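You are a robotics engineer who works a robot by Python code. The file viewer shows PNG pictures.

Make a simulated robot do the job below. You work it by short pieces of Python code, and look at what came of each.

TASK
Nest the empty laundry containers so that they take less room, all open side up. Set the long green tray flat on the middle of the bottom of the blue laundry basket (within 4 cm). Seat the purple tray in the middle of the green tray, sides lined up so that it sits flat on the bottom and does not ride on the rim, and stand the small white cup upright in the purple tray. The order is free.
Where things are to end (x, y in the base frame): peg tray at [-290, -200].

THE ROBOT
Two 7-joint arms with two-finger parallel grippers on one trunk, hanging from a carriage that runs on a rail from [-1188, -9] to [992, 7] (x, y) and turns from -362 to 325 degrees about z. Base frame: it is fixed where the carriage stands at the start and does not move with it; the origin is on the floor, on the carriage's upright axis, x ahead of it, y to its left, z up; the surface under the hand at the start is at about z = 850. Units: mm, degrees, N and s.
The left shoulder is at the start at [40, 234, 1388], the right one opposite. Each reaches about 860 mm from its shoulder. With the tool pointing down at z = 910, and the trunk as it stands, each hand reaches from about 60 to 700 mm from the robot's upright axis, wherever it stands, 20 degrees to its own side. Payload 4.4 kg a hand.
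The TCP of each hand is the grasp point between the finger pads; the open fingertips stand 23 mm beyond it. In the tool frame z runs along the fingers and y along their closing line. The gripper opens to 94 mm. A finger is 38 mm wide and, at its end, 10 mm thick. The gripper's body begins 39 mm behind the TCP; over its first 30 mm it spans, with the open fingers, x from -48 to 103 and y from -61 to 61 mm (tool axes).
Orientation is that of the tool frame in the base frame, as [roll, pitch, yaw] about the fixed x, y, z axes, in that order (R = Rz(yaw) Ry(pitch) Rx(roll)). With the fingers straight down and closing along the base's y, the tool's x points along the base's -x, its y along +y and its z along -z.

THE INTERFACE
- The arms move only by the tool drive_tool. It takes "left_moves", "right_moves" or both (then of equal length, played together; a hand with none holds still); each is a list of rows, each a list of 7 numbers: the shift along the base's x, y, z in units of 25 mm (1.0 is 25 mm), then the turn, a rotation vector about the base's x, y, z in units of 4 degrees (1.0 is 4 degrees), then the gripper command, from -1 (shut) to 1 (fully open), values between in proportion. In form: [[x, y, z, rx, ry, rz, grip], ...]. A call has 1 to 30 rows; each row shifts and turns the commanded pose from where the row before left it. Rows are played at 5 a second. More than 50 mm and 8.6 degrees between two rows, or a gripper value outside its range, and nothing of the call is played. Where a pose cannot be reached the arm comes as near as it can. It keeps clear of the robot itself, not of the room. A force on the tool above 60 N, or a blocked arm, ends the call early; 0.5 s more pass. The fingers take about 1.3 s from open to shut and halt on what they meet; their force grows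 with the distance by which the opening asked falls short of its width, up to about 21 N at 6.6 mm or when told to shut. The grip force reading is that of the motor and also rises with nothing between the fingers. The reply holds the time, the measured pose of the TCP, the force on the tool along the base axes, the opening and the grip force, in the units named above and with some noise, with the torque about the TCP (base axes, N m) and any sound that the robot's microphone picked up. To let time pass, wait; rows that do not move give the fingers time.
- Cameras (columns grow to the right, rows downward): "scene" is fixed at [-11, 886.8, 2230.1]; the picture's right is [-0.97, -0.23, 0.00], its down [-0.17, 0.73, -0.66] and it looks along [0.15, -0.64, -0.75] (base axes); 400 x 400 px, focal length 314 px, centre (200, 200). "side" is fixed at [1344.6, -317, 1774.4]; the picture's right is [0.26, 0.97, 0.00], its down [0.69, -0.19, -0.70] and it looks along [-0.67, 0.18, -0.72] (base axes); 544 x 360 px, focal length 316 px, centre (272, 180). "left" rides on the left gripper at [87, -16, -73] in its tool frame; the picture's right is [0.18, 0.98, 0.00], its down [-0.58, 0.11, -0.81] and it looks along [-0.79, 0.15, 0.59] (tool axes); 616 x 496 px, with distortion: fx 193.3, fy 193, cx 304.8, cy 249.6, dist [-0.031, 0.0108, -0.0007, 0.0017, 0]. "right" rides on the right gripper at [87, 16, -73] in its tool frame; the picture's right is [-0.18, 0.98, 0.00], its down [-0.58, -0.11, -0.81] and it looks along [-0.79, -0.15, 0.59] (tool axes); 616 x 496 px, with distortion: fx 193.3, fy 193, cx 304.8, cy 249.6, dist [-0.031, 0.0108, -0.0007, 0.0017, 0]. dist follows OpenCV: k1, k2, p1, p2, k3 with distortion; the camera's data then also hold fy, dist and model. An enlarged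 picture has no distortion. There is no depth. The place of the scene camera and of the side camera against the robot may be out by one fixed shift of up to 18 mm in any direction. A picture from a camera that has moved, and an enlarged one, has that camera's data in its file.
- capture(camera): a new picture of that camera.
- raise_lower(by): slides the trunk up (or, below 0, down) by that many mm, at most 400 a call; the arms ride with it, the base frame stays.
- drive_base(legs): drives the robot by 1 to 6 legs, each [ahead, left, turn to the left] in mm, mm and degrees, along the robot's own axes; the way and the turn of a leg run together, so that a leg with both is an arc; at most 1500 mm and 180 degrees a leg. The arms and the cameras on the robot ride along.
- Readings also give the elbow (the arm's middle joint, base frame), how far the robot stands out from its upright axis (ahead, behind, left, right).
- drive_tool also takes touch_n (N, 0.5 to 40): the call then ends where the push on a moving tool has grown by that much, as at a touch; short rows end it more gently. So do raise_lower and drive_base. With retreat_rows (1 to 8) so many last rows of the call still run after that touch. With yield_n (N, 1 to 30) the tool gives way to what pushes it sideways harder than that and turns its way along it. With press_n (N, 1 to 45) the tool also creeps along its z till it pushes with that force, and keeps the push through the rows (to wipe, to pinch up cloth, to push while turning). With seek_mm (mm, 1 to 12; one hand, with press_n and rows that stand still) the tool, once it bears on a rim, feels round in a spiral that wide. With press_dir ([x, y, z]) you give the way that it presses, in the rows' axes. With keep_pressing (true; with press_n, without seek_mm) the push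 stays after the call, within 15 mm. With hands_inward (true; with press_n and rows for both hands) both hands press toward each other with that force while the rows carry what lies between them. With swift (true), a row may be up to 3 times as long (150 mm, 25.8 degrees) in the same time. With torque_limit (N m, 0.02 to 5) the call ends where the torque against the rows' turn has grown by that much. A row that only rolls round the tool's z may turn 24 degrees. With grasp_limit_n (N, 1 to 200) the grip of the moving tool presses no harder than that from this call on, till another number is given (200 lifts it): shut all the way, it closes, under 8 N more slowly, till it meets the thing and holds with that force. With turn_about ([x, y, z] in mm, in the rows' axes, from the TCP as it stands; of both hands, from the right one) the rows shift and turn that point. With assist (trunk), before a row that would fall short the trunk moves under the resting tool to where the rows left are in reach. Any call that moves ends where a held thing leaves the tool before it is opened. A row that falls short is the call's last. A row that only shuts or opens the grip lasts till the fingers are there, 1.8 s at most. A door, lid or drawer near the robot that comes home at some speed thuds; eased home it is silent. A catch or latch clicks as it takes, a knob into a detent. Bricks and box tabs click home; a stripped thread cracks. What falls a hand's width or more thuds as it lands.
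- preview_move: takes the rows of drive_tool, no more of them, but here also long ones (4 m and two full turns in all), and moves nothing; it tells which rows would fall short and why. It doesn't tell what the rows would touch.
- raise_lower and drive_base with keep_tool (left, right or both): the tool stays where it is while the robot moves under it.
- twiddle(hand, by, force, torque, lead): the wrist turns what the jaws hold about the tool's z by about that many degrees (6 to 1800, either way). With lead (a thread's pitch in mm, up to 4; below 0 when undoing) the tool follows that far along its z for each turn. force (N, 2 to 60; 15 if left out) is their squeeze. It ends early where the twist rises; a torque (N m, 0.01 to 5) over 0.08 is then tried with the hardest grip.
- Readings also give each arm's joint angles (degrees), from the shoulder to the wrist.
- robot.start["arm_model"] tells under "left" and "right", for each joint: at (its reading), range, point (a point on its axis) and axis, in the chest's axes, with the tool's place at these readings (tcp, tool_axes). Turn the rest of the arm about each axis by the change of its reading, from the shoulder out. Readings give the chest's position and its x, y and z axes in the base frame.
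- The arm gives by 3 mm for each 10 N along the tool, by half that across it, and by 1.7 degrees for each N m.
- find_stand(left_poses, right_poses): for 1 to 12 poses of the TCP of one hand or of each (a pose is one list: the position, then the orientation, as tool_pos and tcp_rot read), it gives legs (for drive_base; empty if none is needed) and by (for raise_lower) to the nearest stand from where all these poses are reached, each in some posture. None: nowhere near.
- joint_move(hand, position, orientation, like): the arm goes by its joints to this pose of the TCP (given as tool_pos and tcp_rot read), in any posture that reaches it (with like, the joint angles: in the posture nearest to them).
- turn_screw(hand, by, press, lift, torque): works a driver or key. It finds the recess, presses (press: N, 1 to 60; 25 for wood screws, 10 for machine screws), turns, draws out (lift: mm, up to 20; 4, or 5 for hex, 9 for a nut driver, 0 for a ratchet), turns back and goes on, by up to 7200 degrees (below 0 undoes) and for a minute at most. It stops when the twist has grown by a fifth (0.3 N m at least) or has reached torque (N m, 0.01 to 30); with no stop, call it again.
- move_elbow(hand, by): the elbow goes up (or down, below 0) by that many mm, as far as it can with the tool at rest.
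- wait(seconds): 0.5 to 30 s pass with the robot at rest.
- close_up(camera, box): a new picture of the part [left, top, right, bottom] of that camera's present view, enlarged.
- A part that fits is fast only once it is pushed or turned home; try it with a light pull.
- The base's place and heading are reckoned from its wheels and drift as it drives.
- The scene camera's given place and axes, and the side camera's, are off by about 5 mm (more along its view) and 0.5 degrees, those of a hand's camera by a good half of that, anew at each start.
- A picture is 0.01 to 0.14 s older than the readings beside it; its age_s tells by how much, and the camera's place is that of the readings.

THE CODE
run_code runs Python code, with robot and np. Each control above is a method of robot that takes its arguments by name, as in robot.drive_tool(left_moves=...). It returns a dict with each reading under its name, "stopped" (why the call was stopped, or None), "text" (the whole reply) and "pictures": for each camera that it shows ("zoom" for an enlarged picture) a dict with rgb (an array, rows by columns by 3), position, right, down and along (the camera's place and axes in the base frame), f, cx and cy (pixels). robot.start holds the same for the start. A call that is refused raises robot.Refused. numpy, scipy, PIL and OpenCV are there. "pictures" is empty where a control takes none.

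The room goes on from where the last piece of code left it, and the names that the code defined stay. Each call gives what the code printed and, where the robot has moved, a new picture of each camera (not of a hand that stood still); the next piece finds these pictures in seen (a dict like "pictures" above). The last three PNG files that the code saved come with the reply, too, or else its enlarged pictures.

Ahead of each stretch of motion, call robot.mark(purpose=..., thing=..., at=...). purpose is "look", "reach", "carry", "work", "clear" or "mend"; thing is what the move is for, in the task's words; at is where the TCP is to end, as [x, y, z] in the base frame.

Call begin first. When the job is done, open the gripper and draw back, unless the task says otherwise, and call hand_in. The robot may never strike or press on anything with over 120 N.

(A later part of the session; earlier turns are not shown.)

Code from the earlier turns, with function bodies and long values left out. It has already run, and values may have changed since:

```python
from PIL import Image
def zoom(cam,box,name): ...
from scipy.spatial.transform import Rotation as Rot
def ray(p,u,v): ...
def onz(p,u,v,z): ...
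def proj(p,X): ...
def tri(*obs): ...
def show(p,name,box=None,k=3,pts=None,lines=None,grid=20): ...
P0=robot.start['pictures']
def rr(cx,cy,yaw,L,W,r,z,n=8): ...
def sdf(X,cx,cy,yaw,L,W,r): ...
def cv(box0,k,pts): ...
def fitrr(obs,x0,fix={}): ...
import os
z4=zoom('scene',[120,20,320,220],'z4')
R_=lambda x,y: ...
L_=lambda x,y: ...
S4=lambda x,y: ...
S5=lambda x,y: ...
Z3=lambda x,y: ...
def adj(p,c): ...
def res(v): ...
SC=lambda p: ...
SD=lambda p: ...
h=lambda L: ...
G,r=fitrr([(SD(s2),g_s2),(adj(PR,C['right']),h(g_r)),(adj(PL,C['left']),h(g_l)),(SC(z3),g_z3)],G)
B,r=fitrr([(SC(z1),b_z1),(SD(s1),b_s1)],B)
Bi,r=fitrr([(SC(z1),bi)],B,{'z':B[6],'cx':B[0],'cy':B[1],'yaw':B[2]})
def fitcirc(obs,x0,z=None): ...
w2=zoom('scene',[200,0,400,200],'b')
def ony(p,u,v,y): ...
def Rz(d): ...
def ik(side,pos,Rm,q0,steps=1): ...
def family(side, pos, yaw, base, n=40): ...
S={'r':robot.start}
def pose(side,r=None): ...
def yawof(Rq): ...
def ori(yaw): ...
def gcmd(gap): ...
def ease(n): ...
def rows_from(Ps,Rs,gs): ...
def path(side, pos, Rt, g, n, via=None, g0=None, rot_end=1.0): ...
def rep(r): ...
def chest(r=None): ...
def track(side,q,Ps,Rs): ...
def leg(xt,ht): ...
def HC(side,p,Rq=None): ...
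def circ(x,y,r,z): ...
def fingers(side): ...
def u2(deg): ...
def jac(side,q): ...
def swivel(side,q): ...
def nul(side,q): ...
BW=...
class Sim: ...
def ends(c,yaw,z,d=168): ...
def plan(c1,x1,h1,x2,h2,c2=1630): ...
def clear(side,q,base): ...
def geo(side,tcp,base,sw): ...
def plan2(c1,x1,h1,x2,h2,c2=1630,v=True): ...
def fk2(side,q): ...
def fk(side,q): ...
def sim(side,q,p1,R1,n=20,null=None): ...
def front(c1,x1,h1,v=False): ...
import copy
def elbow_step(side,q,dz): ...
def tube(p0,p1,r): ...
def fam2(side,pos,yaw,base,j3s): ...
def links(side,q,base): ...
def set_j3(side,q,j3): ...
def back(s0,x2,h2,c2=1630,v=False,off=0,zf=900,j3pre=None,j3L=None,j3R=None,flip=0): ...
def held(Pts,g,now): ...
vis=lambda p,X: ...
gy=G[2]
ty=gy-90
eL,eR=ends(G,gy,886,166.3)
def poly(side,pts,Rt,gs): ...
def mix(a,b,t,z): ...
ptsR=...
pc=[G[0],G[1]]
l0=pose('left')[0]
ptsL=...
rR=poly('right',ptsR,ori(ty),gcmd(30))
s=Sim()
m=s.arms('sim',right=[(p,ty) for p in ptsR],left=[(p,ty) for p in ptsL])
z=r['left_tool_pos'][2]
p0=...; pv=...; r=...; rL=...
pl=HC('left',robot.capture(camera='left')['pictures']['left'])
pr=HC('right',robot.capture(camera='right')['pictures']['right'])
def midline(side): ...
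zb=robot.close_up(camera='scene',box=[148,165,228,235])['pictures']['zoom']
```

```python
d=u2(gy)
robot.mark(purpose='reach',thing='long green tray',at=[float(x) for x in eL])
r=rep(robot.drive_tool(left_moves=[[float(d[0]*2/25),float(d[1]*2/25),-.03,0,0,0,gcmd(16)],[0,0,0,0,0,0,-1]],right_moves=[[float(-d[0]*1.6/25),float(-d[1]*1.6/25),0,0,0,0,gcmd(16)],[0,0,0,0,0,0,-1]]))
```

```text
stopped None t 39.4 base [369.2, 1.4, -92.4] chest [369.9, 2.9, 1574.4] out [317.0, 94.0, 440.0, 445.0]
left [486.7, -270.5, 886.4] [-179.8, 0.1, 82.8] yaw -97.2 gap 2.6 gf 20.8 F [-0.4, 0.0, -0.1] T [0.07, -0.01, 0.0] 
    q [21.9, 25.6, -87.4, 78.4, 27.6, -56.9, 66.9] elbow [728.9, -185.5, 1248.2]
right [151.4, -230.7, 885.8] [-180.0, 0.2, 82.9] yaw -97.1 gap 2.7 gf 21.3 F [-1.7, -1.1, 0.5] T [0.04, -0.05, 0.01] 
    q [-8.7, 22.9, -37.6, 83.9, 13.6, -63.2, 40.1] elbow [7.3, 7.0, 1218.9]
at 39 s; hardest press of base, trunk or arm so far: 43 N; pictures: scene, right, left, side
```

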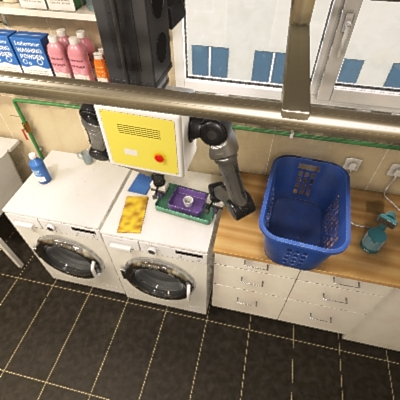

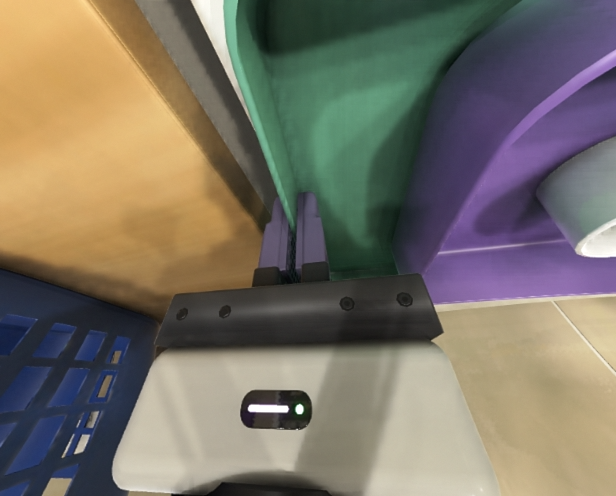

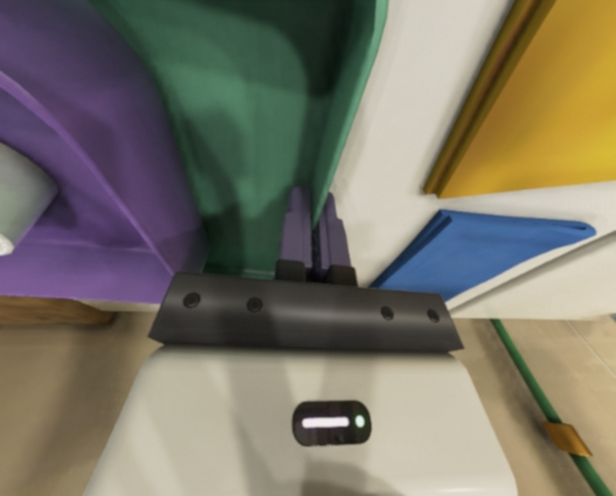

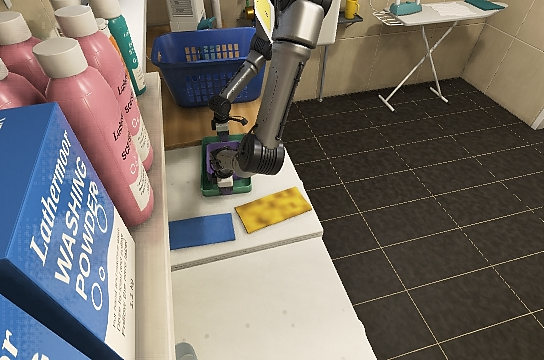

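```python
grabG={s:pose(s) for s in('left','right')}
HALF=np.linalg.norm((grabG['left'][0]-grabG['right'][0])[:2])/2;print(HALF)
def back3(x2,h2,c2=1630,v=False,off=(0,0),zf=900,dL=0,dR=0):
    s=Sim();s.v=v;M=[];x1,h1,c1=s.b
    by=B[2];Bc=B[:2]+off;rel=Rz(-h2)@np.array([Bc[0]-x2,Bc[1],0]);cw=Rz(h1)@rel+[x1,0,0];yw=by-h2+h1;zc=1192-(c2-c1)
    W=[(G[:2]+(cw[:2]-G[:2])*t,gy+(yw-gy)*t,886+(zc-886)*tz,HALF) for t,tz in zip([0,.2,.45,.7,1],[.15,.4,.6,.8,1])]
    M.append(s.arms('lift',left=[(ends(*w)[0],w[1]-90) for w in W],right=[(ends(*w)[1],w[1]-90) for w in W]))
    M.append(s.base('raise',[x1,h1,c2]));M.append(s.base('drive',[x2,h2,c2]));z0=[s.pose(k)[2][2] for k in('left','right')]
    if dL:s.q['left']=set_j3('left',s.q['left'],dL)
    if dR:s.q['right']=set_j3('right',s.q['right'],dR)
    dz=[round(s.pose(k)[2][2]-z) for k,z in zip(('left','right'),z0)];qc=copy.deepcopy(s.q)
    a,b=ends(Bc,by,zf,HALF);M.append(s.arms('lower',left=[(a,by-90)],right=[(b,by-90)]))
    print(x2,h2,dL,dR,'dz',dz,qc['left'].round(0),s.q['left'].round(0),qc['right'].round(0),'j4R %.0f'%s.q['right'][3],{k:(M[-1][k][0].round(0),np.min([m[k] for m in M],0).round(0)) for k in('left','right')})
    return cw,yw,zc
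for x2,h2 in((-440,-45),(-470,-45),(-495,-45),(-460,-50),(-500,-38)):
    for dL,dR in((-120,0),(-120,-70)):
        back3(x2,h2,off=(0,-5),dL=dL,dR=dR)
```

```text
168.82693061238777
-440 -45 -120 0 dz [89, 0] [  48.   26. -119.  135.   31.  -89.  161.] [  29.   14. -124.   75.   22.  -48.  150.] [  15.   32.  -45.  115.   33. -101.   11.] j4R 52 {'left': (np.float64(28.0), array([ 28., 234., 156.])), 'right': (np.float64(14.0), array([ 14.,  88., 305.]))}
-440 -45 -120 -70 dz [89, 66] [  48.   26. -119.  135.   31.  -89.  161.] [  29.   14. -124.   75.   22.  -48.  150.] [ 33.  41. -69. 115.  45. -89.  26.] j4R 52 {'left': (np.float64(28.0), array([ 28., 234., 156.])), 'right': (np.float64(33.0), array([ 33.,  13., 305.]))}
-470 -45 -120 0 dz [94, 0] [  51.   31. -119.  135.   32.  -85.  157.] [  31.   17. -124.   75.   24.  -46.  148.] [  18.   28.  -46.  111.   33. -102.   10.] j4R 46 {'left': (np.float64(30.0), array([ 30., 234., 156.])), 'right': (np.float64(18.0), array([ 18.,  90., 283.]))}
-470 -45 -120 -70 dz [94, 67] [  51.   31. -119.  135.   32.  -85.  157.] [  31.   17. -124.   75.   24.  -46.  148.] [ 35.  37. -70. 111.  45. -90.  25.] j4R 46 {'left': (np.float64(30.0), array([ 30., 234., 156.])), 'right': (np.float64(34.0), array([ 34.,  15., 283.]))}
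-495 -45 -120 0 dz [98, 0] [  53.   35. -119.  135.   33.  -82.  154.] [  32.   19. -123.   75.   25.  -45.  145.] [  20.   24.  -47.  107.   32. -102.   10.] j4R 39 {'left': (np.float64(30.0), array([ 30., 234., 156.])), 'right': (np.float64(23.0), array([ 23.,  85., 265.]))}
-495 -45 -120 -70 dz [98, 64] [  53.   35. -119.  135.   33.  -82.  154.] [  32.   19. -123.   75.   25.  -45.  145.] [ 37.  34. -69. 107.  46. -90.  25.] j4R 39 {'left': (np.float64(30.0), array([ 30., 234., 156.])), 'right': (np.float64(34.0), array([ 34.,  19., 265.]))}
-460 -50 -120 0 dz [83, 0] [  48.   32. -119.  137.   29.  -87.  162.] [  29.   18. -123.   76.   21.  -47.  153.] [  20.   25.  -48.  109.   32. -103.    7.] j4R 42 {'left': (np.float64(33.0), array([ 33., 234., 156.])), 'right': (np.float64(20.0), array([ 20., 100., 257.]))}
-460 -50 -120 -70 dz [83, 59] [  48.   32. -119.  137.   29.  -87.  162.] [  29.   18. -123.   76.   21.  -47.  153.] [ 36.  33. -69. 109.  44. -92.  21.] j4R 42 {'left': (np.float64(33.0), array([ 33., 234., 156.])), 'right': (np.float64(33.0), array([ 33.,  37., 257.]))}
-500 -38 -120 0 dz [112, 0] [  57.   31. -119.  132.   37.  -80.  148.] [  34.   16. -124.   72.   29.  -44.  137.] [  16.   30.  -42.  112.   34. -101.   14.] j4R 47 {'left': (np.float64(22.0), array([ 22., 234., 154.])), 'right': (np.float64(18.0), array([ 18.,  69., 310.]))}
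-500 -38 -120 -70 dz [112, 74] [  57.   31. -119.  132.   37.  -80.  148.] [  34.   16. -124.   72.   29.  -44.  137.] [ 35.  41. -69. 112.  47. -88.  30.] j4R 47 {'left': (np.float64(22.0), array([ 22., 234., 154.])), 'right': (np.float64(34.0), array([ 34., -10., 310.]))}
at 39 s; hardest press of base, trunk or arm so far: 43 N; pictures: none, as the robot has not moved
```

```python
X2,H2=-485,-46
cw,yw,zc=back3(X2,H2,off=(0,-5),dL=-120);print(cw,yw,zc)
def tray_now():
    a,b=pose('left')[0],pose('right')[0];d=a-b;return (a+b)/2,np.degrees(np.arctan2(d[1],d[0]))
def both(cs,dyaws,g=-1):
    c0,_=tray_now();out={}
    for s in('left','right'):
        p0,R0=pose(s);Ps=[p0]+[np.array(c)+Rz(dy)@(p0-c0) for c,dy in zip(cs,dyaws)];Rs=[R0]+[Rot.from_euler('z',dy,degrees=True)*R0 for dy in dyaws]
        out[s+'_moves']=[[float(x) for x in row] for row in rows_from(Ps,Rs,[g]*len(cs))]
    return out
c0,y0=tray_now();n=18;t=np.arange(1,n+1)/n
ez=(1-np.cos(np.pi*t))/2;tt=np.clip((t-.14)/.86,0,1);eh=(1-np.cos(np.pi*tt))/2
cs=[[*(c0[:2]+(cw[:2]-c0[:2])*a),c0[2]+(zc-c0[2])*b] for a,b in zip(eh,ez)]
mv=both(cs,(yw-y0)*eh);pv=robot.preview_move(**mv)['text'];print(pv)
if pv.startswith('every'):
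    robot.mark(purpose='carry',thing='long green tray with the purple tray and the cup in it',at=[float(cw[0]),float(cw[1]),1192])
    r=rep(robot.drive_tool(**mv))
    if not r['stopped'] and all(np.linalg.norm(r[s+'_ft_force'])<15 for s in('left','right')):
        r=rep(robot.raise_lower(by=float(1630-r['chest position'][2])))
print(tray_now())
```

```text
-485 -46 -120 0 dz [95, 0] [  52.   34. -119.  136.   32.  -83.  156.] [  31.   19. -123.   75.   24.  -45.  147.] [  20.   25.  -47.  108.   32. -103.    9.] j4R 40 {'left': (np.float64(31.0), array([ 31., 234., 156.])), 'right': (np.float64(22.0), array([ 22.,  90., 265.]))}
[ 354.1 -283.5    0. ] 39.39620937664782 1136.4
every row is in reach
stopped None t 43.5 base [369.2, 1.4, -92.4] chest [369.9, 2.9, 1574.0] out [454.0, 94.0, 514.0, 446.0]
left [484.2, -176.3, 1136.1] [179.9, 0.2, 129.2] yaw -50.8 gap 2.6 gf 20.9 F [2.2, 1.3, -0.9] T [-0.09, 0.01, 0.22] 
    q [11.4, 37.8, -74.2, 135.4, 21.0, -100.7, 122.4] elbow [802.7, -129.5, 1267.0]
right [225.4, -392.5, 1136.1] [-179.9, -0.2, 129.2] yaw -50.8 gap 2.7 gf 20.9 F [-3.5, -1.6, -0.2] T [0.05, 0.03, 0.11] 
    q [20.3, 24.3, -46.4, 107.7, 32.0, -102.9, 8.9] elbow [-5.3, -165.4, 1249.9]
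stopped None t 44.7 base [369.2, 1.4, -92.4] chest [369.8, 1.8, 1628.2] out [454.0, 94.0, 514.0, 448.0]
left [484.7, -178.2, 1189.5] [179.9, 0.2, 129.1] yaw -50.9 gap 2.6 gf 21.3 F [2.2, 0.5, -0.7] T [-0.07, 0.03, 0.21] 
    q [11.8, 37.9, -74.7, 135.3, 21.2, -100.5, 122.6] elbow [804.0, -125.7, 1324.8]
right [223.3, -390.7, 1190.5] [-179.9, -0.2, 129.1] yaw -50.9 gap 2.7 gf 21.2 F [-2.7, -0.7, -1.1] T [0.08, 0.04, 0.04] 
    q [20.5, 24.6, -46.9, 107.7, 32.3, -102.6, 9.4] elbow [-9.0, -163.2, 1309.8]
(array([ 354. , -284.4, 1190. ]), np.float64(39.10870897778075))
at 45 s; hardest press of base, trunk or arm so far: 43 N; pictures: scene, right, left, side
```

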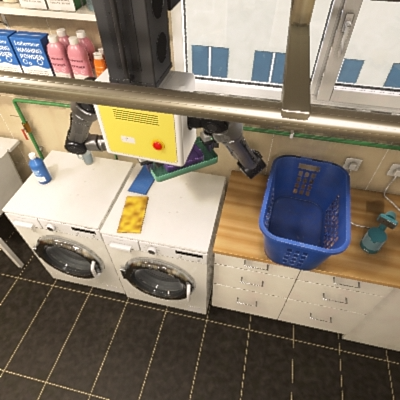

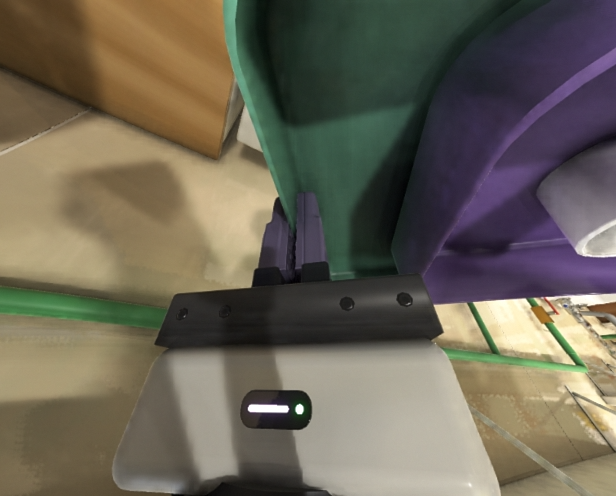

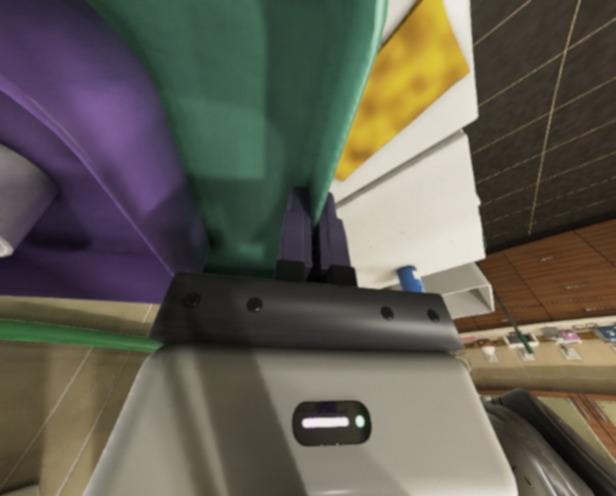

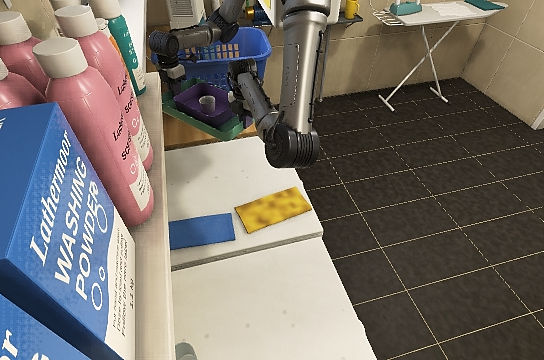

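```python
s=Sim();m=s.base('drive',[X2,H2,s.b[2]])
if min(v.min() for v in m.values())>30:
    robot.mark(purpose='carry',thing='long green tray with the purple tray and the cup in it',at=[-290,-205,1190])
    r=rep(robot.drive_base(legs=[leg(X2,H2)]))
print(tray_now())
```

```text
drive base [-485.   -46.  1628.2] arm-arm 220
    left [-277.  -41. 1190.] q [  12.   38.  -75.  135.   21. -100.  123.] elb [ -90.  225. 1322.] clear b/w/s [147. 328. 172.]
    right [-301. -376. 1190.] q [  20.   25.  -47.  108.   32. -103.    9.] elb [-624. -388. 1308.] clear b/w/s [ 96.  88. 264.]
stopped stopped in leg 1: the robot was blocked (the scanner: something stands in an arm's way); the commanded pose is now the measured one t 51.7 base [201.3, 1.0, -82.8] chest [199.4, 2.1, 1629.2] out [454.0, 94.0, 514.0, 448.0]
left [341.4, -155.8, 1190.2] [-180.0, 0.0, 138.8] yaw -41.2 gap 2.6 gf 21.3 F [0.3, -0.1, 0.1] T [-0.03, 0.01, 0.01] 
    q [11.7, 38.0, -74.6, 135.3, 21.1, -100.3, 122.6] elbow [648.0, -53.8, 1323.2]
right [120.5, -410.8, 1191.0] [-180.0, -0.1, 138.8] yaw -41.2 gap 2.7 gf 21.0 F [-0.7, 1.4, -0.4] T [0.07, 0.03, 0.01] 
    q [20.5, 24.7, -46.9, 107.7, 32.4, -102.6, 9.3] elbow [-145.7, -226.2, 1309.1]
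(array([ 230.9, -283.3, 1190.6]), np.float64(49.09845051417715))
at 52 s; hardest press of base, trunk or arm so far: 43 N; pictures: scene, right, left, side
```

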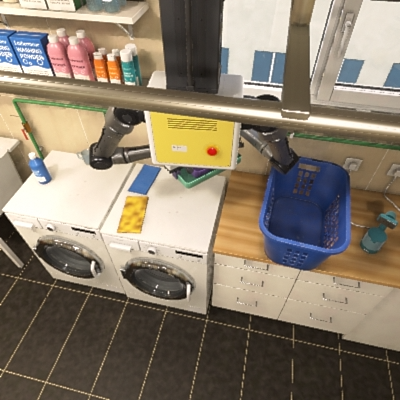

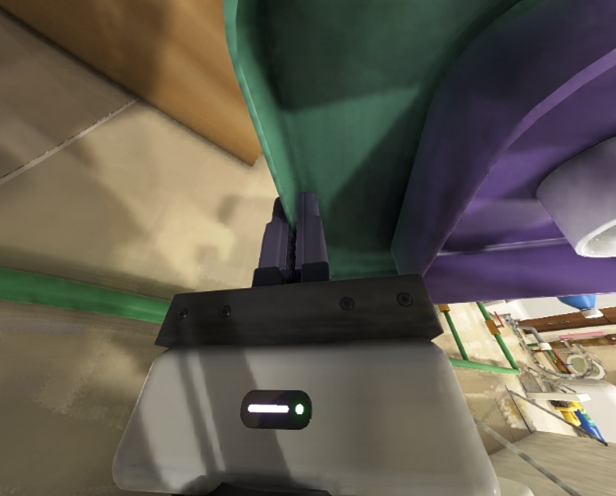

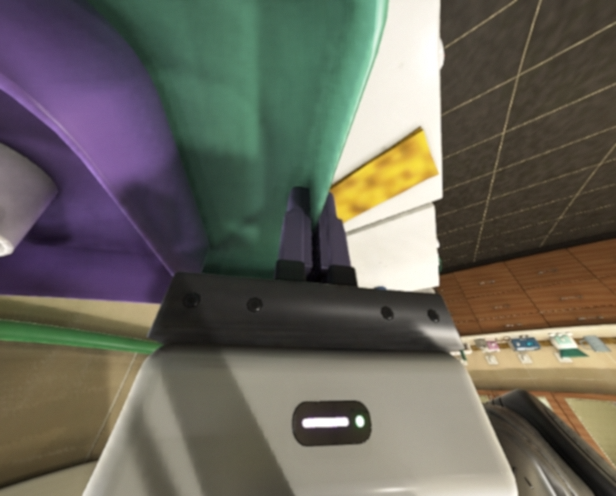

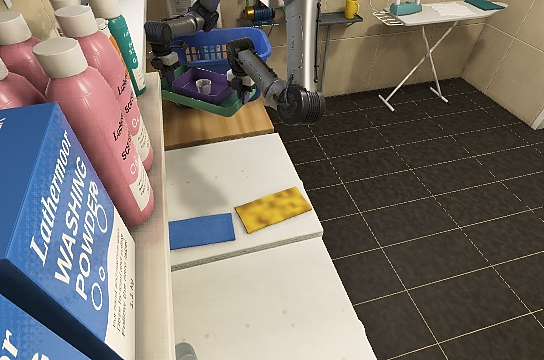

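```python
print([l for l in S['r']['text'].split('\n') if not l.startswith(('left_','right_'))])
za=robot.close_up(camera='side',box=[90,0,240,120])['pictures']['zoom']
show(SD(za),'a',k=2)
zb=robot.close_up(camera='scene',box=[150,70,400,170])['pictures']['zoom']
show(SC(zb),'b',[0,100,400,300],k=3.5)
show(P0['right'],'c',[0,250,300,496],3)
```

```text
['clock: 51.7', 'the right wrist leant on something, up to 9 N', 'trunk travel left (down, up): [-766.0, 4.0]', 'robot x, y, heading: [201.3, 1.0, -82.8]', 'stands out: [454.0, 94.0, 514.0, 448.0]', 'chest position: [199.4, 2.1, 1629.2]', 'chest axes: [[0.1251, -0.9921, -0.0001], [0.9921, 0.1251, 0.0], [0.0, -0.0001, 1.0]]', 'hardest press of base, trunk or arm so far: 43 N', 'stops so far: 2', "stopped in leg 1: the robot was blocked (the scanner: something stands in an arm's way); the commanded pose is now the measured one"]
at 52 s; hardest press of base, trunk or arm so far: 43 N; pictures: a.png, b.png, c.png
```

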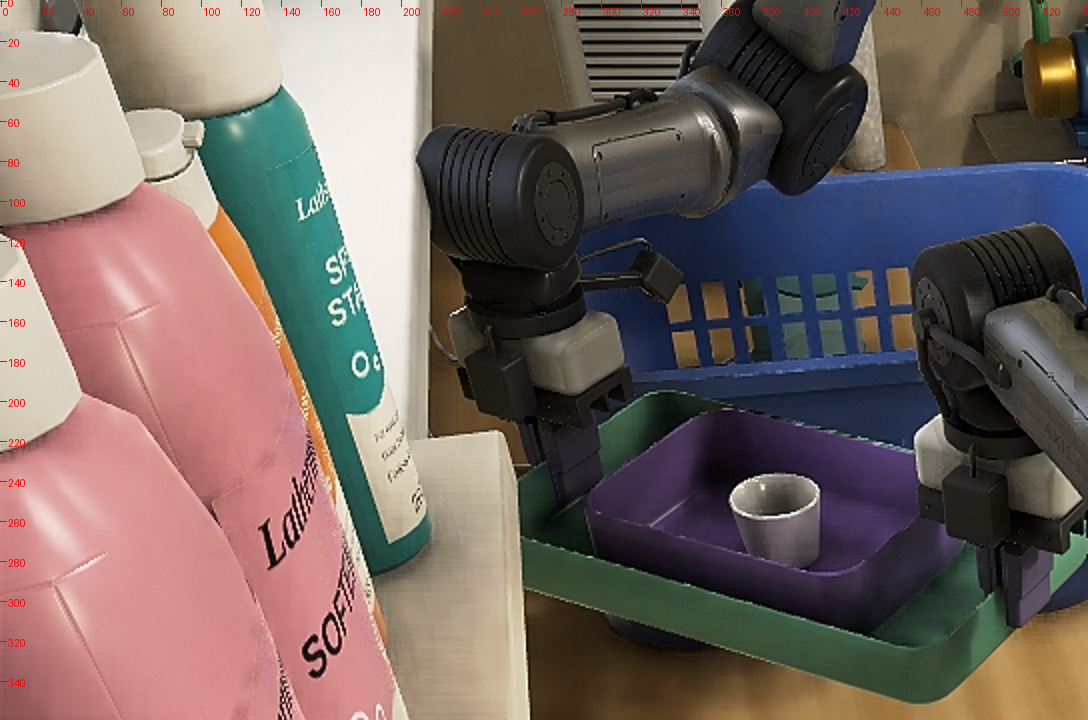

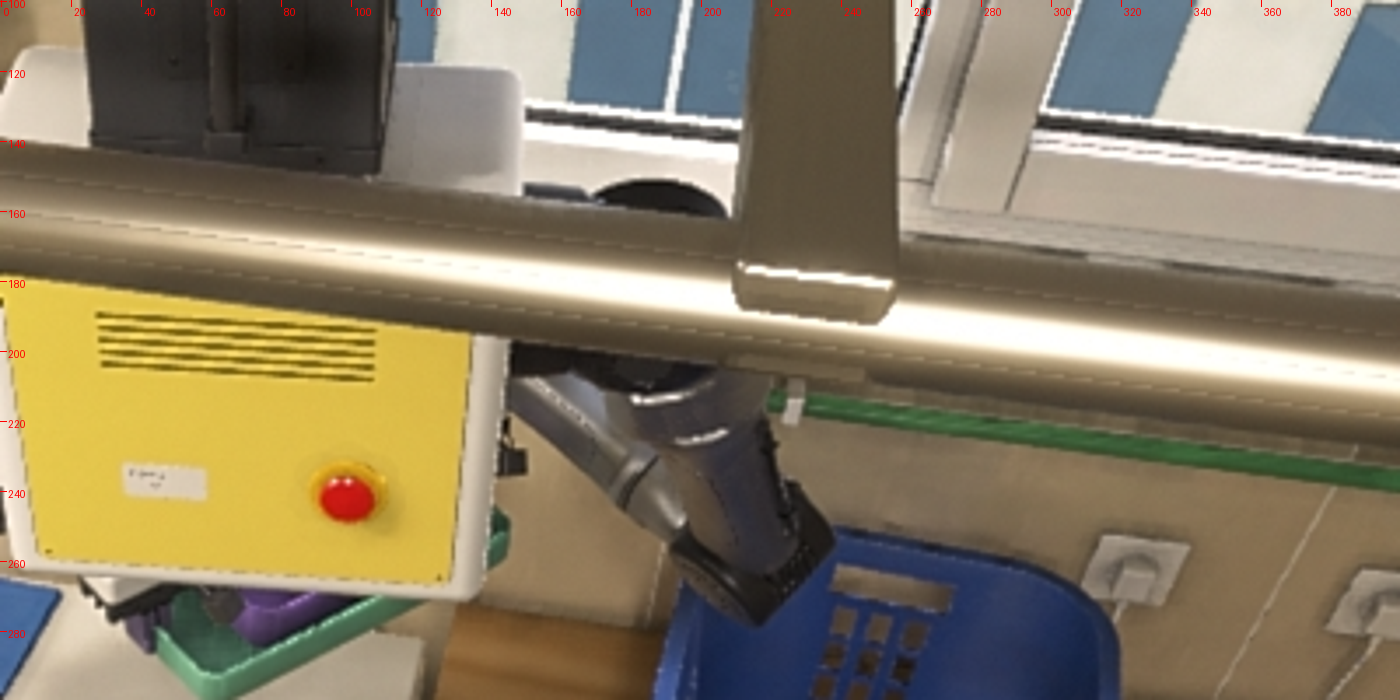

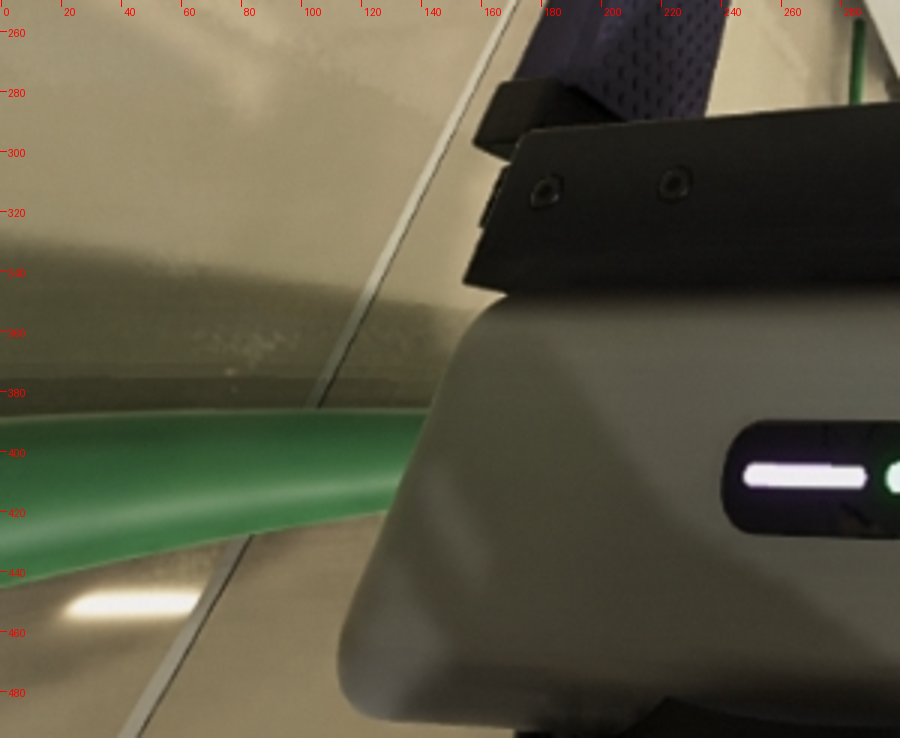

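```python
print('sill back-left corner',ony(SC(z4),255/2.5,343/2.5,-607), 'frame foot',ony(SC(w2),600/2.5,520/2.5,-607))
for z in(1420,1400,1380,1360,1340):
    print(z,'top edge',onz(SD(za),417/2,20/2,z),onz(SD(za),414/2,420/2,z),'lower edge',onz(SD(za),432/2,20/2,z),onz(SD(za),430/2,420/2,z))
o,Rc=chest();q=np.array(S['r']['right_joint angles']);p,Rq,P,A=fk2('right',q);P=P@Rc.T+o;A=A@Rc.T
print('wrist',P[5],'axis',A[5].round(2).tolist(),'elbow',P[3],A[3].round(2).tolist())
def cyl(c,a,r,hl):
    u=np.cross(a,[0,0,1.]);u/=np.linalg.norm(u);v=np.cross(a,u);t=np.linspace(0,2*np.pi,30)
    return [c+s*hl*a+r*(np.outer(np.cos(t),u)+np.outer(np.sin(t),v)) for s in(1,-1)]
show(SD(za),'a',[150,0,480,220],k=3.3,lines=cyl(P[5],A[5],40,40)+cyl(P[3],A[3],58,55))
show(SC(z4),'b',[60,110,180,170],k=8)
```

```text
sill back-left corner [ 489.8 -607.  1368.7] frame foot [-285.4 -607.  1383.2]
1420 top edge [  13.9 -441.6 1420. ] [ 542.2 -432.5 1420. ] lower edge [  16.1 -433.  1420. ] [ 543.8 -426.2 1420. ]
1400 top edge [ -58.5 -448.6 1400. ] [ 498.7 -439.  1400. ] lower edge [ -56.1 -439.5 1400. ] [ 500.5 -432.3 1400. ]
1380 top edge [-130.9 -455.5 1380. ] [ 455.3 -445.4 1380. ] lower edge [-128.4 -445.9 1380. ] [ 457.1 -438.4 1380. ]
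1360 top edge [-203.2 -462.5 1360. ] [ 411.8 -451.9 1360. ] lower edge [-200.6 -452.4 1360. ] [ 413.8 -444.5 1360. ]
1340 top edge [-275.6 -469.4 1340. ] [ 368.4 -458.3 1340. ] lower edge [-272.9 -458.9 1340. ] [ 370.4 -450.6 1340. ]
wrist [ 121.2 -410.  1353. ] axis [-0.53, -0.85, -0.0] elbow [-144.9 -225.2 1309. ] [-0.54, -0.66, 0.52]
at 52 s; hardest press of base, trunk or arm so far: 43 N; pictures: a.png, b.png
```

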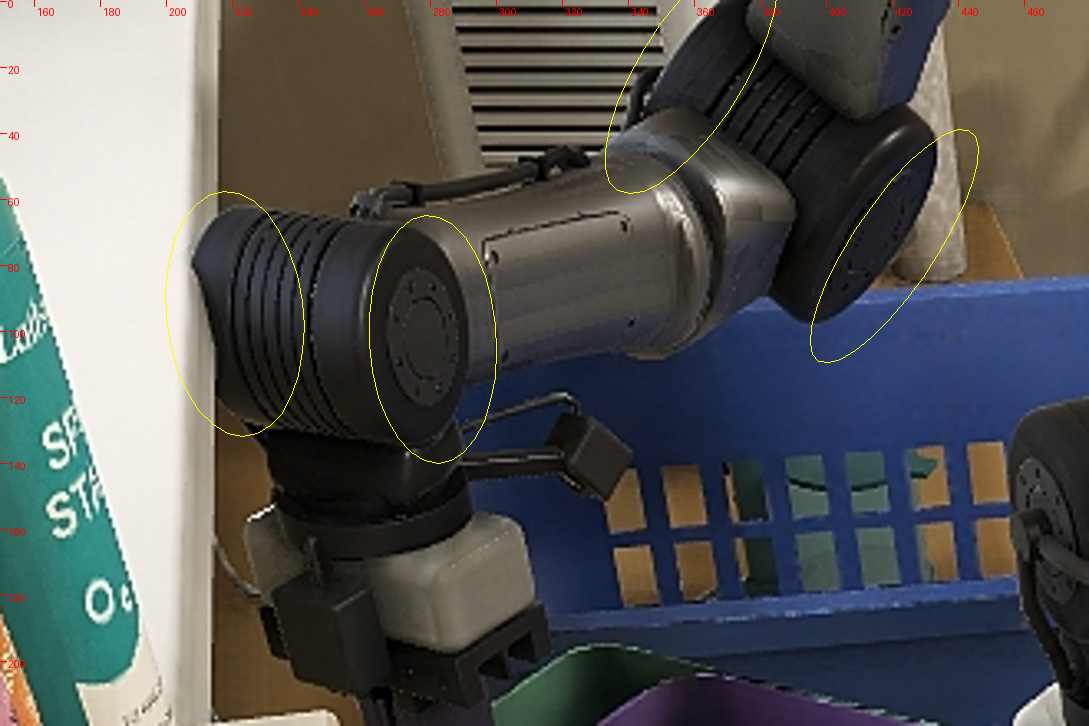

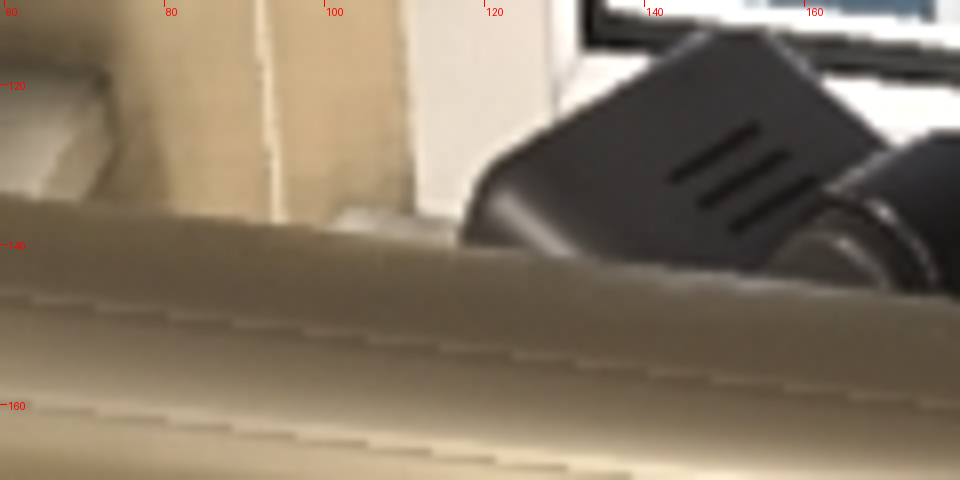

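```python
def links(side,q,base):
    P=fk(side,q)[2];P=P@Rz(base[1]).T+[base[0],base[0]*16/2180,base[2]];s,e,m,w=P[1],P[3],P[4],P[5]
    pts=[s+(e-s)*t for t in np.linspace(0,.85,8)]+[e]+[(e+m)/2]+[m+(w-m)*t for t in np.linspace(0,1,12)]
    rad=[70]*3+[52]*5+[83]+[52]+[45,40]+[36]*9+[54]
    return np.array(pts),np.array(rad)
def clear(side,q,base):
    P,R=links(side,q,base)
    db=(np.linalg.norm(P[:,None]-BW[None],axis=2).min(1)-R).min()
    dw=(P[:,1]-R+565).min()
    dz=np.maximum(0,np.maximum(1338-P[:,2],P[:,2]-1372));dy=np.maximum(0,P[:,1]+455)
    return np.array([db,dw,(np.hypot(dy,dz)-R).min()])
def replan(x2,h2,ret,drot,dL=-120,off=(0,-3),v=False,zf=900):
    s=Sim();s.v=v;M=[];x1,h1,c1=s.b;c0,y0=tray_now();by=B[2];Bc=B[:2]+off
    rel=Rz(-h2)@np.array([Bc[0]-x2,Bc[1],0])+[*ret,0];cw=Rz(h1)@rel+[x1,0,0];yw=by-h2+h1+drot
    W=[(c0[:2]+(cw[:2]-c0[:2])*t,y0+(yw-y0)*t,1190,HALF) for t in(.33,.66,1)]
    s.arms('retract',left=[(ends(*w)[0],w[1]-90) for w in W],right=[(ends(*w)[1],w[1]-90) for w in W]);q1=copy.deepcopy(s.q)
    M.append(s.base('drive',[x2,h2,c1]));z0=s.pose('left')[2][2]
    if dL:s.q['left']=set_j3('left',s.q['left'],dL)
    dz=s.pose('left')[2][2]-z0;qc=copy.deepcopy(s.q)
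    c=(s.pose('left')[0]+s.pose('right')[0])/2
    W=[(c[:2]+(Bc-c[:2])*t,by+drot*(1-t),z,HALF) for t,z in((.3,1175),(.7,1140),(1,1080),(1,zf))]
    M.append(s.arms('lower',left=[(ends(*w)[0],w[1]-90) for w in W],right=[(ends(*w)[1],w[1]-90) for w in W]))
    print(x2,h2,ret,drot,'dz %.0f'%dz,'L',q1['left'].round(0),qc['left'].round(0),s.q['left'].round(0)[[2,6]],'j4R %.0f'%s.q['right'][3],'L',M[1]['left'][0].round(0),'R drive',M[0]['right'].round(0)[[0,2]],'R low',M[1]['right'].round(0)[[0,2]],'arr',(c[:2]-Bc).round(0))
    return cw,yw
for x2,h2 in((-485,-46),(-470,-52),(-450,-55),(-485,-52)):
    for ret,drot in(((-45,15),0),((-25,15),-8),((-35,30),-5)):
        replan(x2,h2,ret,drot)
```

```text
-485 -46 (-45, 15) 0 dz 59 L [  6.  42. -79. 139.  14. -99. 125.] [  44.   37. -119.  139.   23.  -88.  156.] [-119.  144.] j4R 41 L 27.0 R drive [88.  6.] R low [21.  3.] arr [-20.  43.]
-485 -46 (-25, 15) -8 dz 75 L [ 12.  44. -77. 138.  21. -96. 116.] [  50.   40. -119.  138.   28.  -82.  145.] [-119.  144.] j4R 41 L 26.0 R drive [87.  9.] R low [21.  5.] arr [-7. 28.]
-485 -46 (-35, 30) -5 dz 63 L [  9.  47. -77. 139.  19. -95. 119.] [  47.   43. -119.  139.   25.  -83.  147.] [-118.  143.] j4R 41 L 25.0 R drive [84. 14.] R low [21.  5.] arr [-3. 46.]
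-470 -52 (-45, 15) 0 dz 45 L [  2.  43. -79. 141.  10. -98. 131.] [  40.   38. -120.  141.   19.  -90.  162.] [-118.  152.] j4R 37 L 32.0 R drive [86. 24.] R low [24. 21.] arr [-16.  45.]
-470 -52 (-25, 15) -8 dz 60 L [  8.  46. -77. 140.  17. -95. 122.] [  46.   42. -119.  140.   24.  -85.  151.] [-117.  151.] j4R 37 L 31.0 R drive [85. 27.] R low [24. 21.] arr [-4. 29.]
-470 -52 (-35, 30) -5 dz 49 L [  5.  48. -77. 141.  14. -94. 125.] [  43.   44. -119.  141.   20.  -86.  153.] [-117.  150.] j4R 37 L 30.0 R drive [83. 31.] R low [24. 21.] arr [ 2. 46.]
-450 -55 (-45, 15) 0 dz 36 L [  -0.   41.  -80.  141.    6. -100.  134.] [  36.   36. -120.  141.   16.  -93.  166.] [-115.  154.] j4R 39 L 27.0 R drive [86. 33.] R low [23. 30.] arr [-14.  45.]
-450 -55 (-25, 15) -8 dz 52 L [  5.  45. -78. 140.  14. -97. 126.] [  42.   40. -119.  140.   21.  -88.  155.] [-117.  155.] j4R 39 L 29.0 R drive [85. 36.] R low [23. 30.] arr [-2. 29.]
-450 -55 (-35, 30) -5 dz 41 L [  3.  46. -79. 141.  11. -96. 129.] [  39.   42. -119.  141.   17.  -89.  158.] [-117.  155.] j4R 39 L 28.0 R drive [83. 39.] R low [24. 30.] arr [ 4. 46.]
-485 -52 (-45, 15) 0 dz 47 L [  3.  45. -77. 141.  12. -97. 130.] [  41.   41. -119.  141.   19.  -88.  160.] [-118.  150.] j4R 31 L 34.0 R drive [85. 24.] R low [27. 21.] arr [-16.  45.]
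-485 -52 (-25, 15) -8 dz 63 L [  9.  48. -76. 140.  19. -94. 121.] [  47.   45. -119.  140.   24.  -82.  149.] [-117.  150.] j4R 31 L 33.0 R drive [84. 27.] R low [28. 21.] arr [-4. 29.]
-485 -52 (-35, 30) -5 dz 52 L [  6.  50. -76. 141.  16. -92. 124.] [  44.   47. -119.  141.   21.  -83.  151.] [-117.  149.] j4R 31 L 32.0 R drive [83. 31.] R low [28. 21.] arr [ 2. 46.]
at 52 s; hardest press of base, trunk or arm so far: 43 N; pictures: none, as the robot has not moved
```

```python
X2,H2=-465,-54
cw,yw=replan(X2,H2,(-18,15),-10);c0,y0=tray_now();print(c0,y0,cw,yw)
n=6;t=np.arange(1,n+1)/n;e=(1-np.cos(np.pi*t))/2
mv=both([[*(c0[:2]+(cw[:2]-c0[:2])*a),c0[2]-2*a] for a in e],(yw-y0)*e)
print(np.array(mv['right_moves'])[:,:3].sum(0)*25,np.array(mv['left_moves'])[:,:3].sum(0)*25)
pv=robot.preview_move(**mv)['text'];print(pv)
if pv.startswith('every'):
    robot.mark(purpose='mend',thing='right wrist off the window sill, with the long green tray in both hands',at=[float(cw[0]),float(cw[1]),1188])
    r=rep(robot.drive_tool(**mv))
    s=Sim();m=s.base('drive',[X2,H2,s.b[2]])
    if not r['stopped'] and min(v.min() for v in m.values())>22 and all(np.linalg.norm(r[k+'_ft_force'])<15 for k in('left','right')):
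        robot.mark(purpose='carry',thing='long green tray with the purple tray and the cup in it',at=[-292,-178,1188])
        r=rep(robot.drive_base(legs=[leg(X2,H2)]))
print(tray_now(),[l for l in S['r']['text'].split('\n') if not l.startswith(('left_','right_'))])
```

```text
-465 -54 (-18, 15) -10 dz 62 L [  8.  47. -76. 140.  18. -95. 122.] [  47.   43. -119.  140.   24.  -84.  150.] [-118.  154.] j4R 35 L 32.0 R drive [84. 31.] R low [25. 27.] arr [ 2. 23.]
[ 230.9 -283.3 1190.6] 49.09845051417715 [ 266.1 -243.9    0. ] 46.996209376647826
[30.5 43.5 -2. ] [39.7 35.2 -2. ]
every row is in reach
stopped None t 53.3 base [201.3, 1.0, -82.8] chest [199.3, 2.1, 1629.2] out [413.0, 94.0, 561.0, 426.0]
left [381.0, -120.8, 1189.1] [-179.9, 0.0, 136.7] yaw -43.3 gap 2.6 gf 21.4 F [-0.4, -0.3, -1.2] T [0.02, 0.02, -0.04] 
    q [7.8, 47.0, -75.8, 139.4, 17.9, -94.4, 120.8] elbow [692.8, -23.0, 1354.5]
right [152.0, -366.4, 1189.4] [-179.9, -0.2, 136.7] yaw -43.3 gap 2.7 gf 20.9 F [0.3, -0.4, -1.1] T [-0.01, -0.03, -0.05] 
    q [17.3, 21.6, -49.8, 111.7, 27.9, -105.1, 16.0] elbow [-129.3, -203.5, 1294.2]
drive base [-465.   -54.  1629.2] arm-arm 229
    left [-246.  -20. 1189.] q [  8.  47. -76. 139.  18. -94. 121.] elb [ -20.  218. 1355.] clear b/w/s [168. 390. 280.]
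    right [-330. -346. 1189.] q [  17.   22.  -50.  112.   28. -105.   16.] elb [-651. -340. 1294.] clear b/w/s [ 82. 139.  29.]
stopped None t 57.0 base [-467.1, -4.1, -54.0] chest [-464.6, -3.6, 1628.4] out [413.0, 94.0, 561.0, 426.0]
left [-246.1, -23.6, 1188.4] [-179.9, 0.2, 165.3] yaw -14.7 gap 2.6 gf 21.3 F [0.8, 0.4, -0.6] T [0.01, 0.03, -0.03] 
    q [7.8, 47.0, -75.8, 139.4, 17.8, -94.4, 120.8] elbow [-20.2, 212.3, 1355.9]
right [-330.4, -348.7, 1189.8] [-179.9, -0.2, 165.3] yaw -14.7 gap 2.7 gf 21.0 F [-0.6, -0.5, -1.0] T [-0.02, 0.02, -0.05] 
    q [17.3, 21.6, -49.8, 111.8, 27.9, -105.2, 16.0] elbow [-650.8, -341.1, 1296.6]
(array([-288.2, -186.2, 1189.1]), np.float64(75.46309842062438)) ['clock: 57.0', 'trunk travel left (down, up): [-766.0, 4.0]', 'robot x, y, heading: [-467.1, -4.1, -54.0]', 'stands out: [413.0, 94.0, 561.0, 426.0]', 'chest position: [-464.6, -3.6, 1628.4]', 'chest axes: [[0.5852, -0.8109, -0.0001], [0.8109, 0.5852, 0.0004], [-0.0003, -0.0003, 1.0]]', 'hardest press of base, trunk or arm so far: 43 N', 'stops so far: 2']
at 57 s; hardest press of base, trunk or arm so far: 43 N; pictures: scene, right, left, side
```

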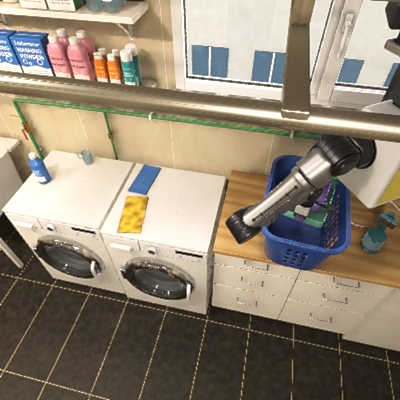

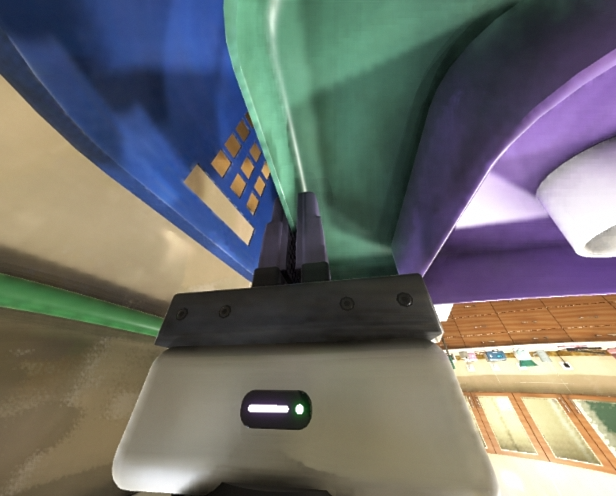

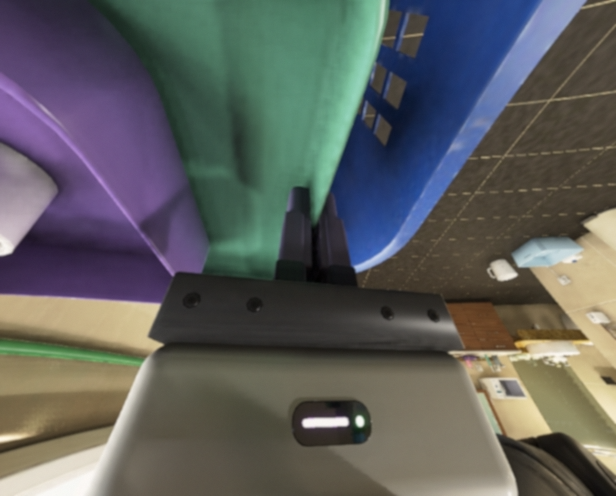

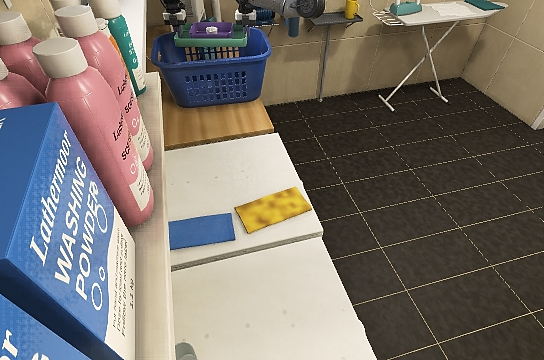

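```python
pl=HC('left',seen['left']);pr=HC('right',seen['right'])
show(pl,'a',[300,0,616,300],3,pts=np.vstack([vis(pl,rr(*B)),vis(pl,rr(*Bi))]));show(pr,'b',[0,0,316,300],3,pts=np.vstack([vis(pr,rr(*B)),vis(pr,rr(*Bi))]))
za=robot.close_up(camera='side',box=[140,0,290,115])['pictures']['zoom']
show(SD(za),'c',k=2,lines=[rr(*B),held(rr(*G),grabG['right'],pose('right'))])
def descent(dL,off=(0,-3),zf=900):
    s=Sim();s.v=False;z0=s.pose('left')[2][2];by=B[2];Bc=B[:2]+off;c,y0=tray_now()
    if dL:s.q['left']=set_j3('left',s.q['left'],dL)
    dz=s.pose('left')[2][2]-z0;qc=s.q['left'].copy()
    W=[(c[:2]+(Bc-c[:2])*t,y0+(by-y0)*t,z,HALF) for t,z in((.3,1170),(.7,1130),(1,1070),(1,zf))]
    m=s.arms('lower',left=[(ends(*w)[0],w[1]-90) for w in W],right=[(ends(*w)[1],w[1]-90) for w in W])
    print(dL,'dz %.0f'%dz,qc.round(0),s.q['left'].round(0),s.q['right'].round(0),m)
for dL in(0,-105,-112,-120,-127):descent(dL)
```

```text
0 dz 0 [  8.  47. -76. 139.  18. -94. 121.] [  3.  25. -78.  78.  10. -54. 123.] [ 23.   2. -57.  36.  26. -51. -13.] {'left': array([-11. , 471. , 368.2]), 'right': array([ 24.4, 134.2,  32.2])}
-105 dz 38 [  33.   47. -104.  139.   22.  -88.  139.] [  18.   25. -104.   78.   16.  -51.  143.] [ 23.   2. -57.  36.  26. -51. -13.] {'left': array([ 15.1, 471. , 368.2]), 'right': array([ 24.4, 134.2,  32.2])}
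-112 dz 49 [  40.   46. -111.  139.   23.  -86.  144.] [  22.   24. -110.   78.   17.  -50.  148.] [ 23.   2. -57.  36.  26. -51. -13.] {'left': array([ 23. , 471. , 368.2]), 'right': array([ 24.4, 134.2,  32.2])}
-120 dz 63 [  47.   43. -120.  139.   24.  -83.  150.] [  26.   22. -118.   78.   18.  -48.  154.] [ 23.   2. -57.  36.  26. -51. -13.] {'left': array([ 31.4, 471. , 368.2]), 'right': array([ 24.4, 134.2,  32.2])}
-127 dz 76 [  53.   40. -126.  139.   24.  -81.  155.] [  28.   21. -122.   78.   19.  -48.  157.] [ 23.   2. -57.  36.  26. -51. -13.] {'left': array([ 35.3, 471. , 368.2]), 'right': array([ 24.4, 134.2,  32.2])}
at 57 s; hardest press of base, trunk or arm so far: 43 N; pictures: a.png, b.png, c.png
```

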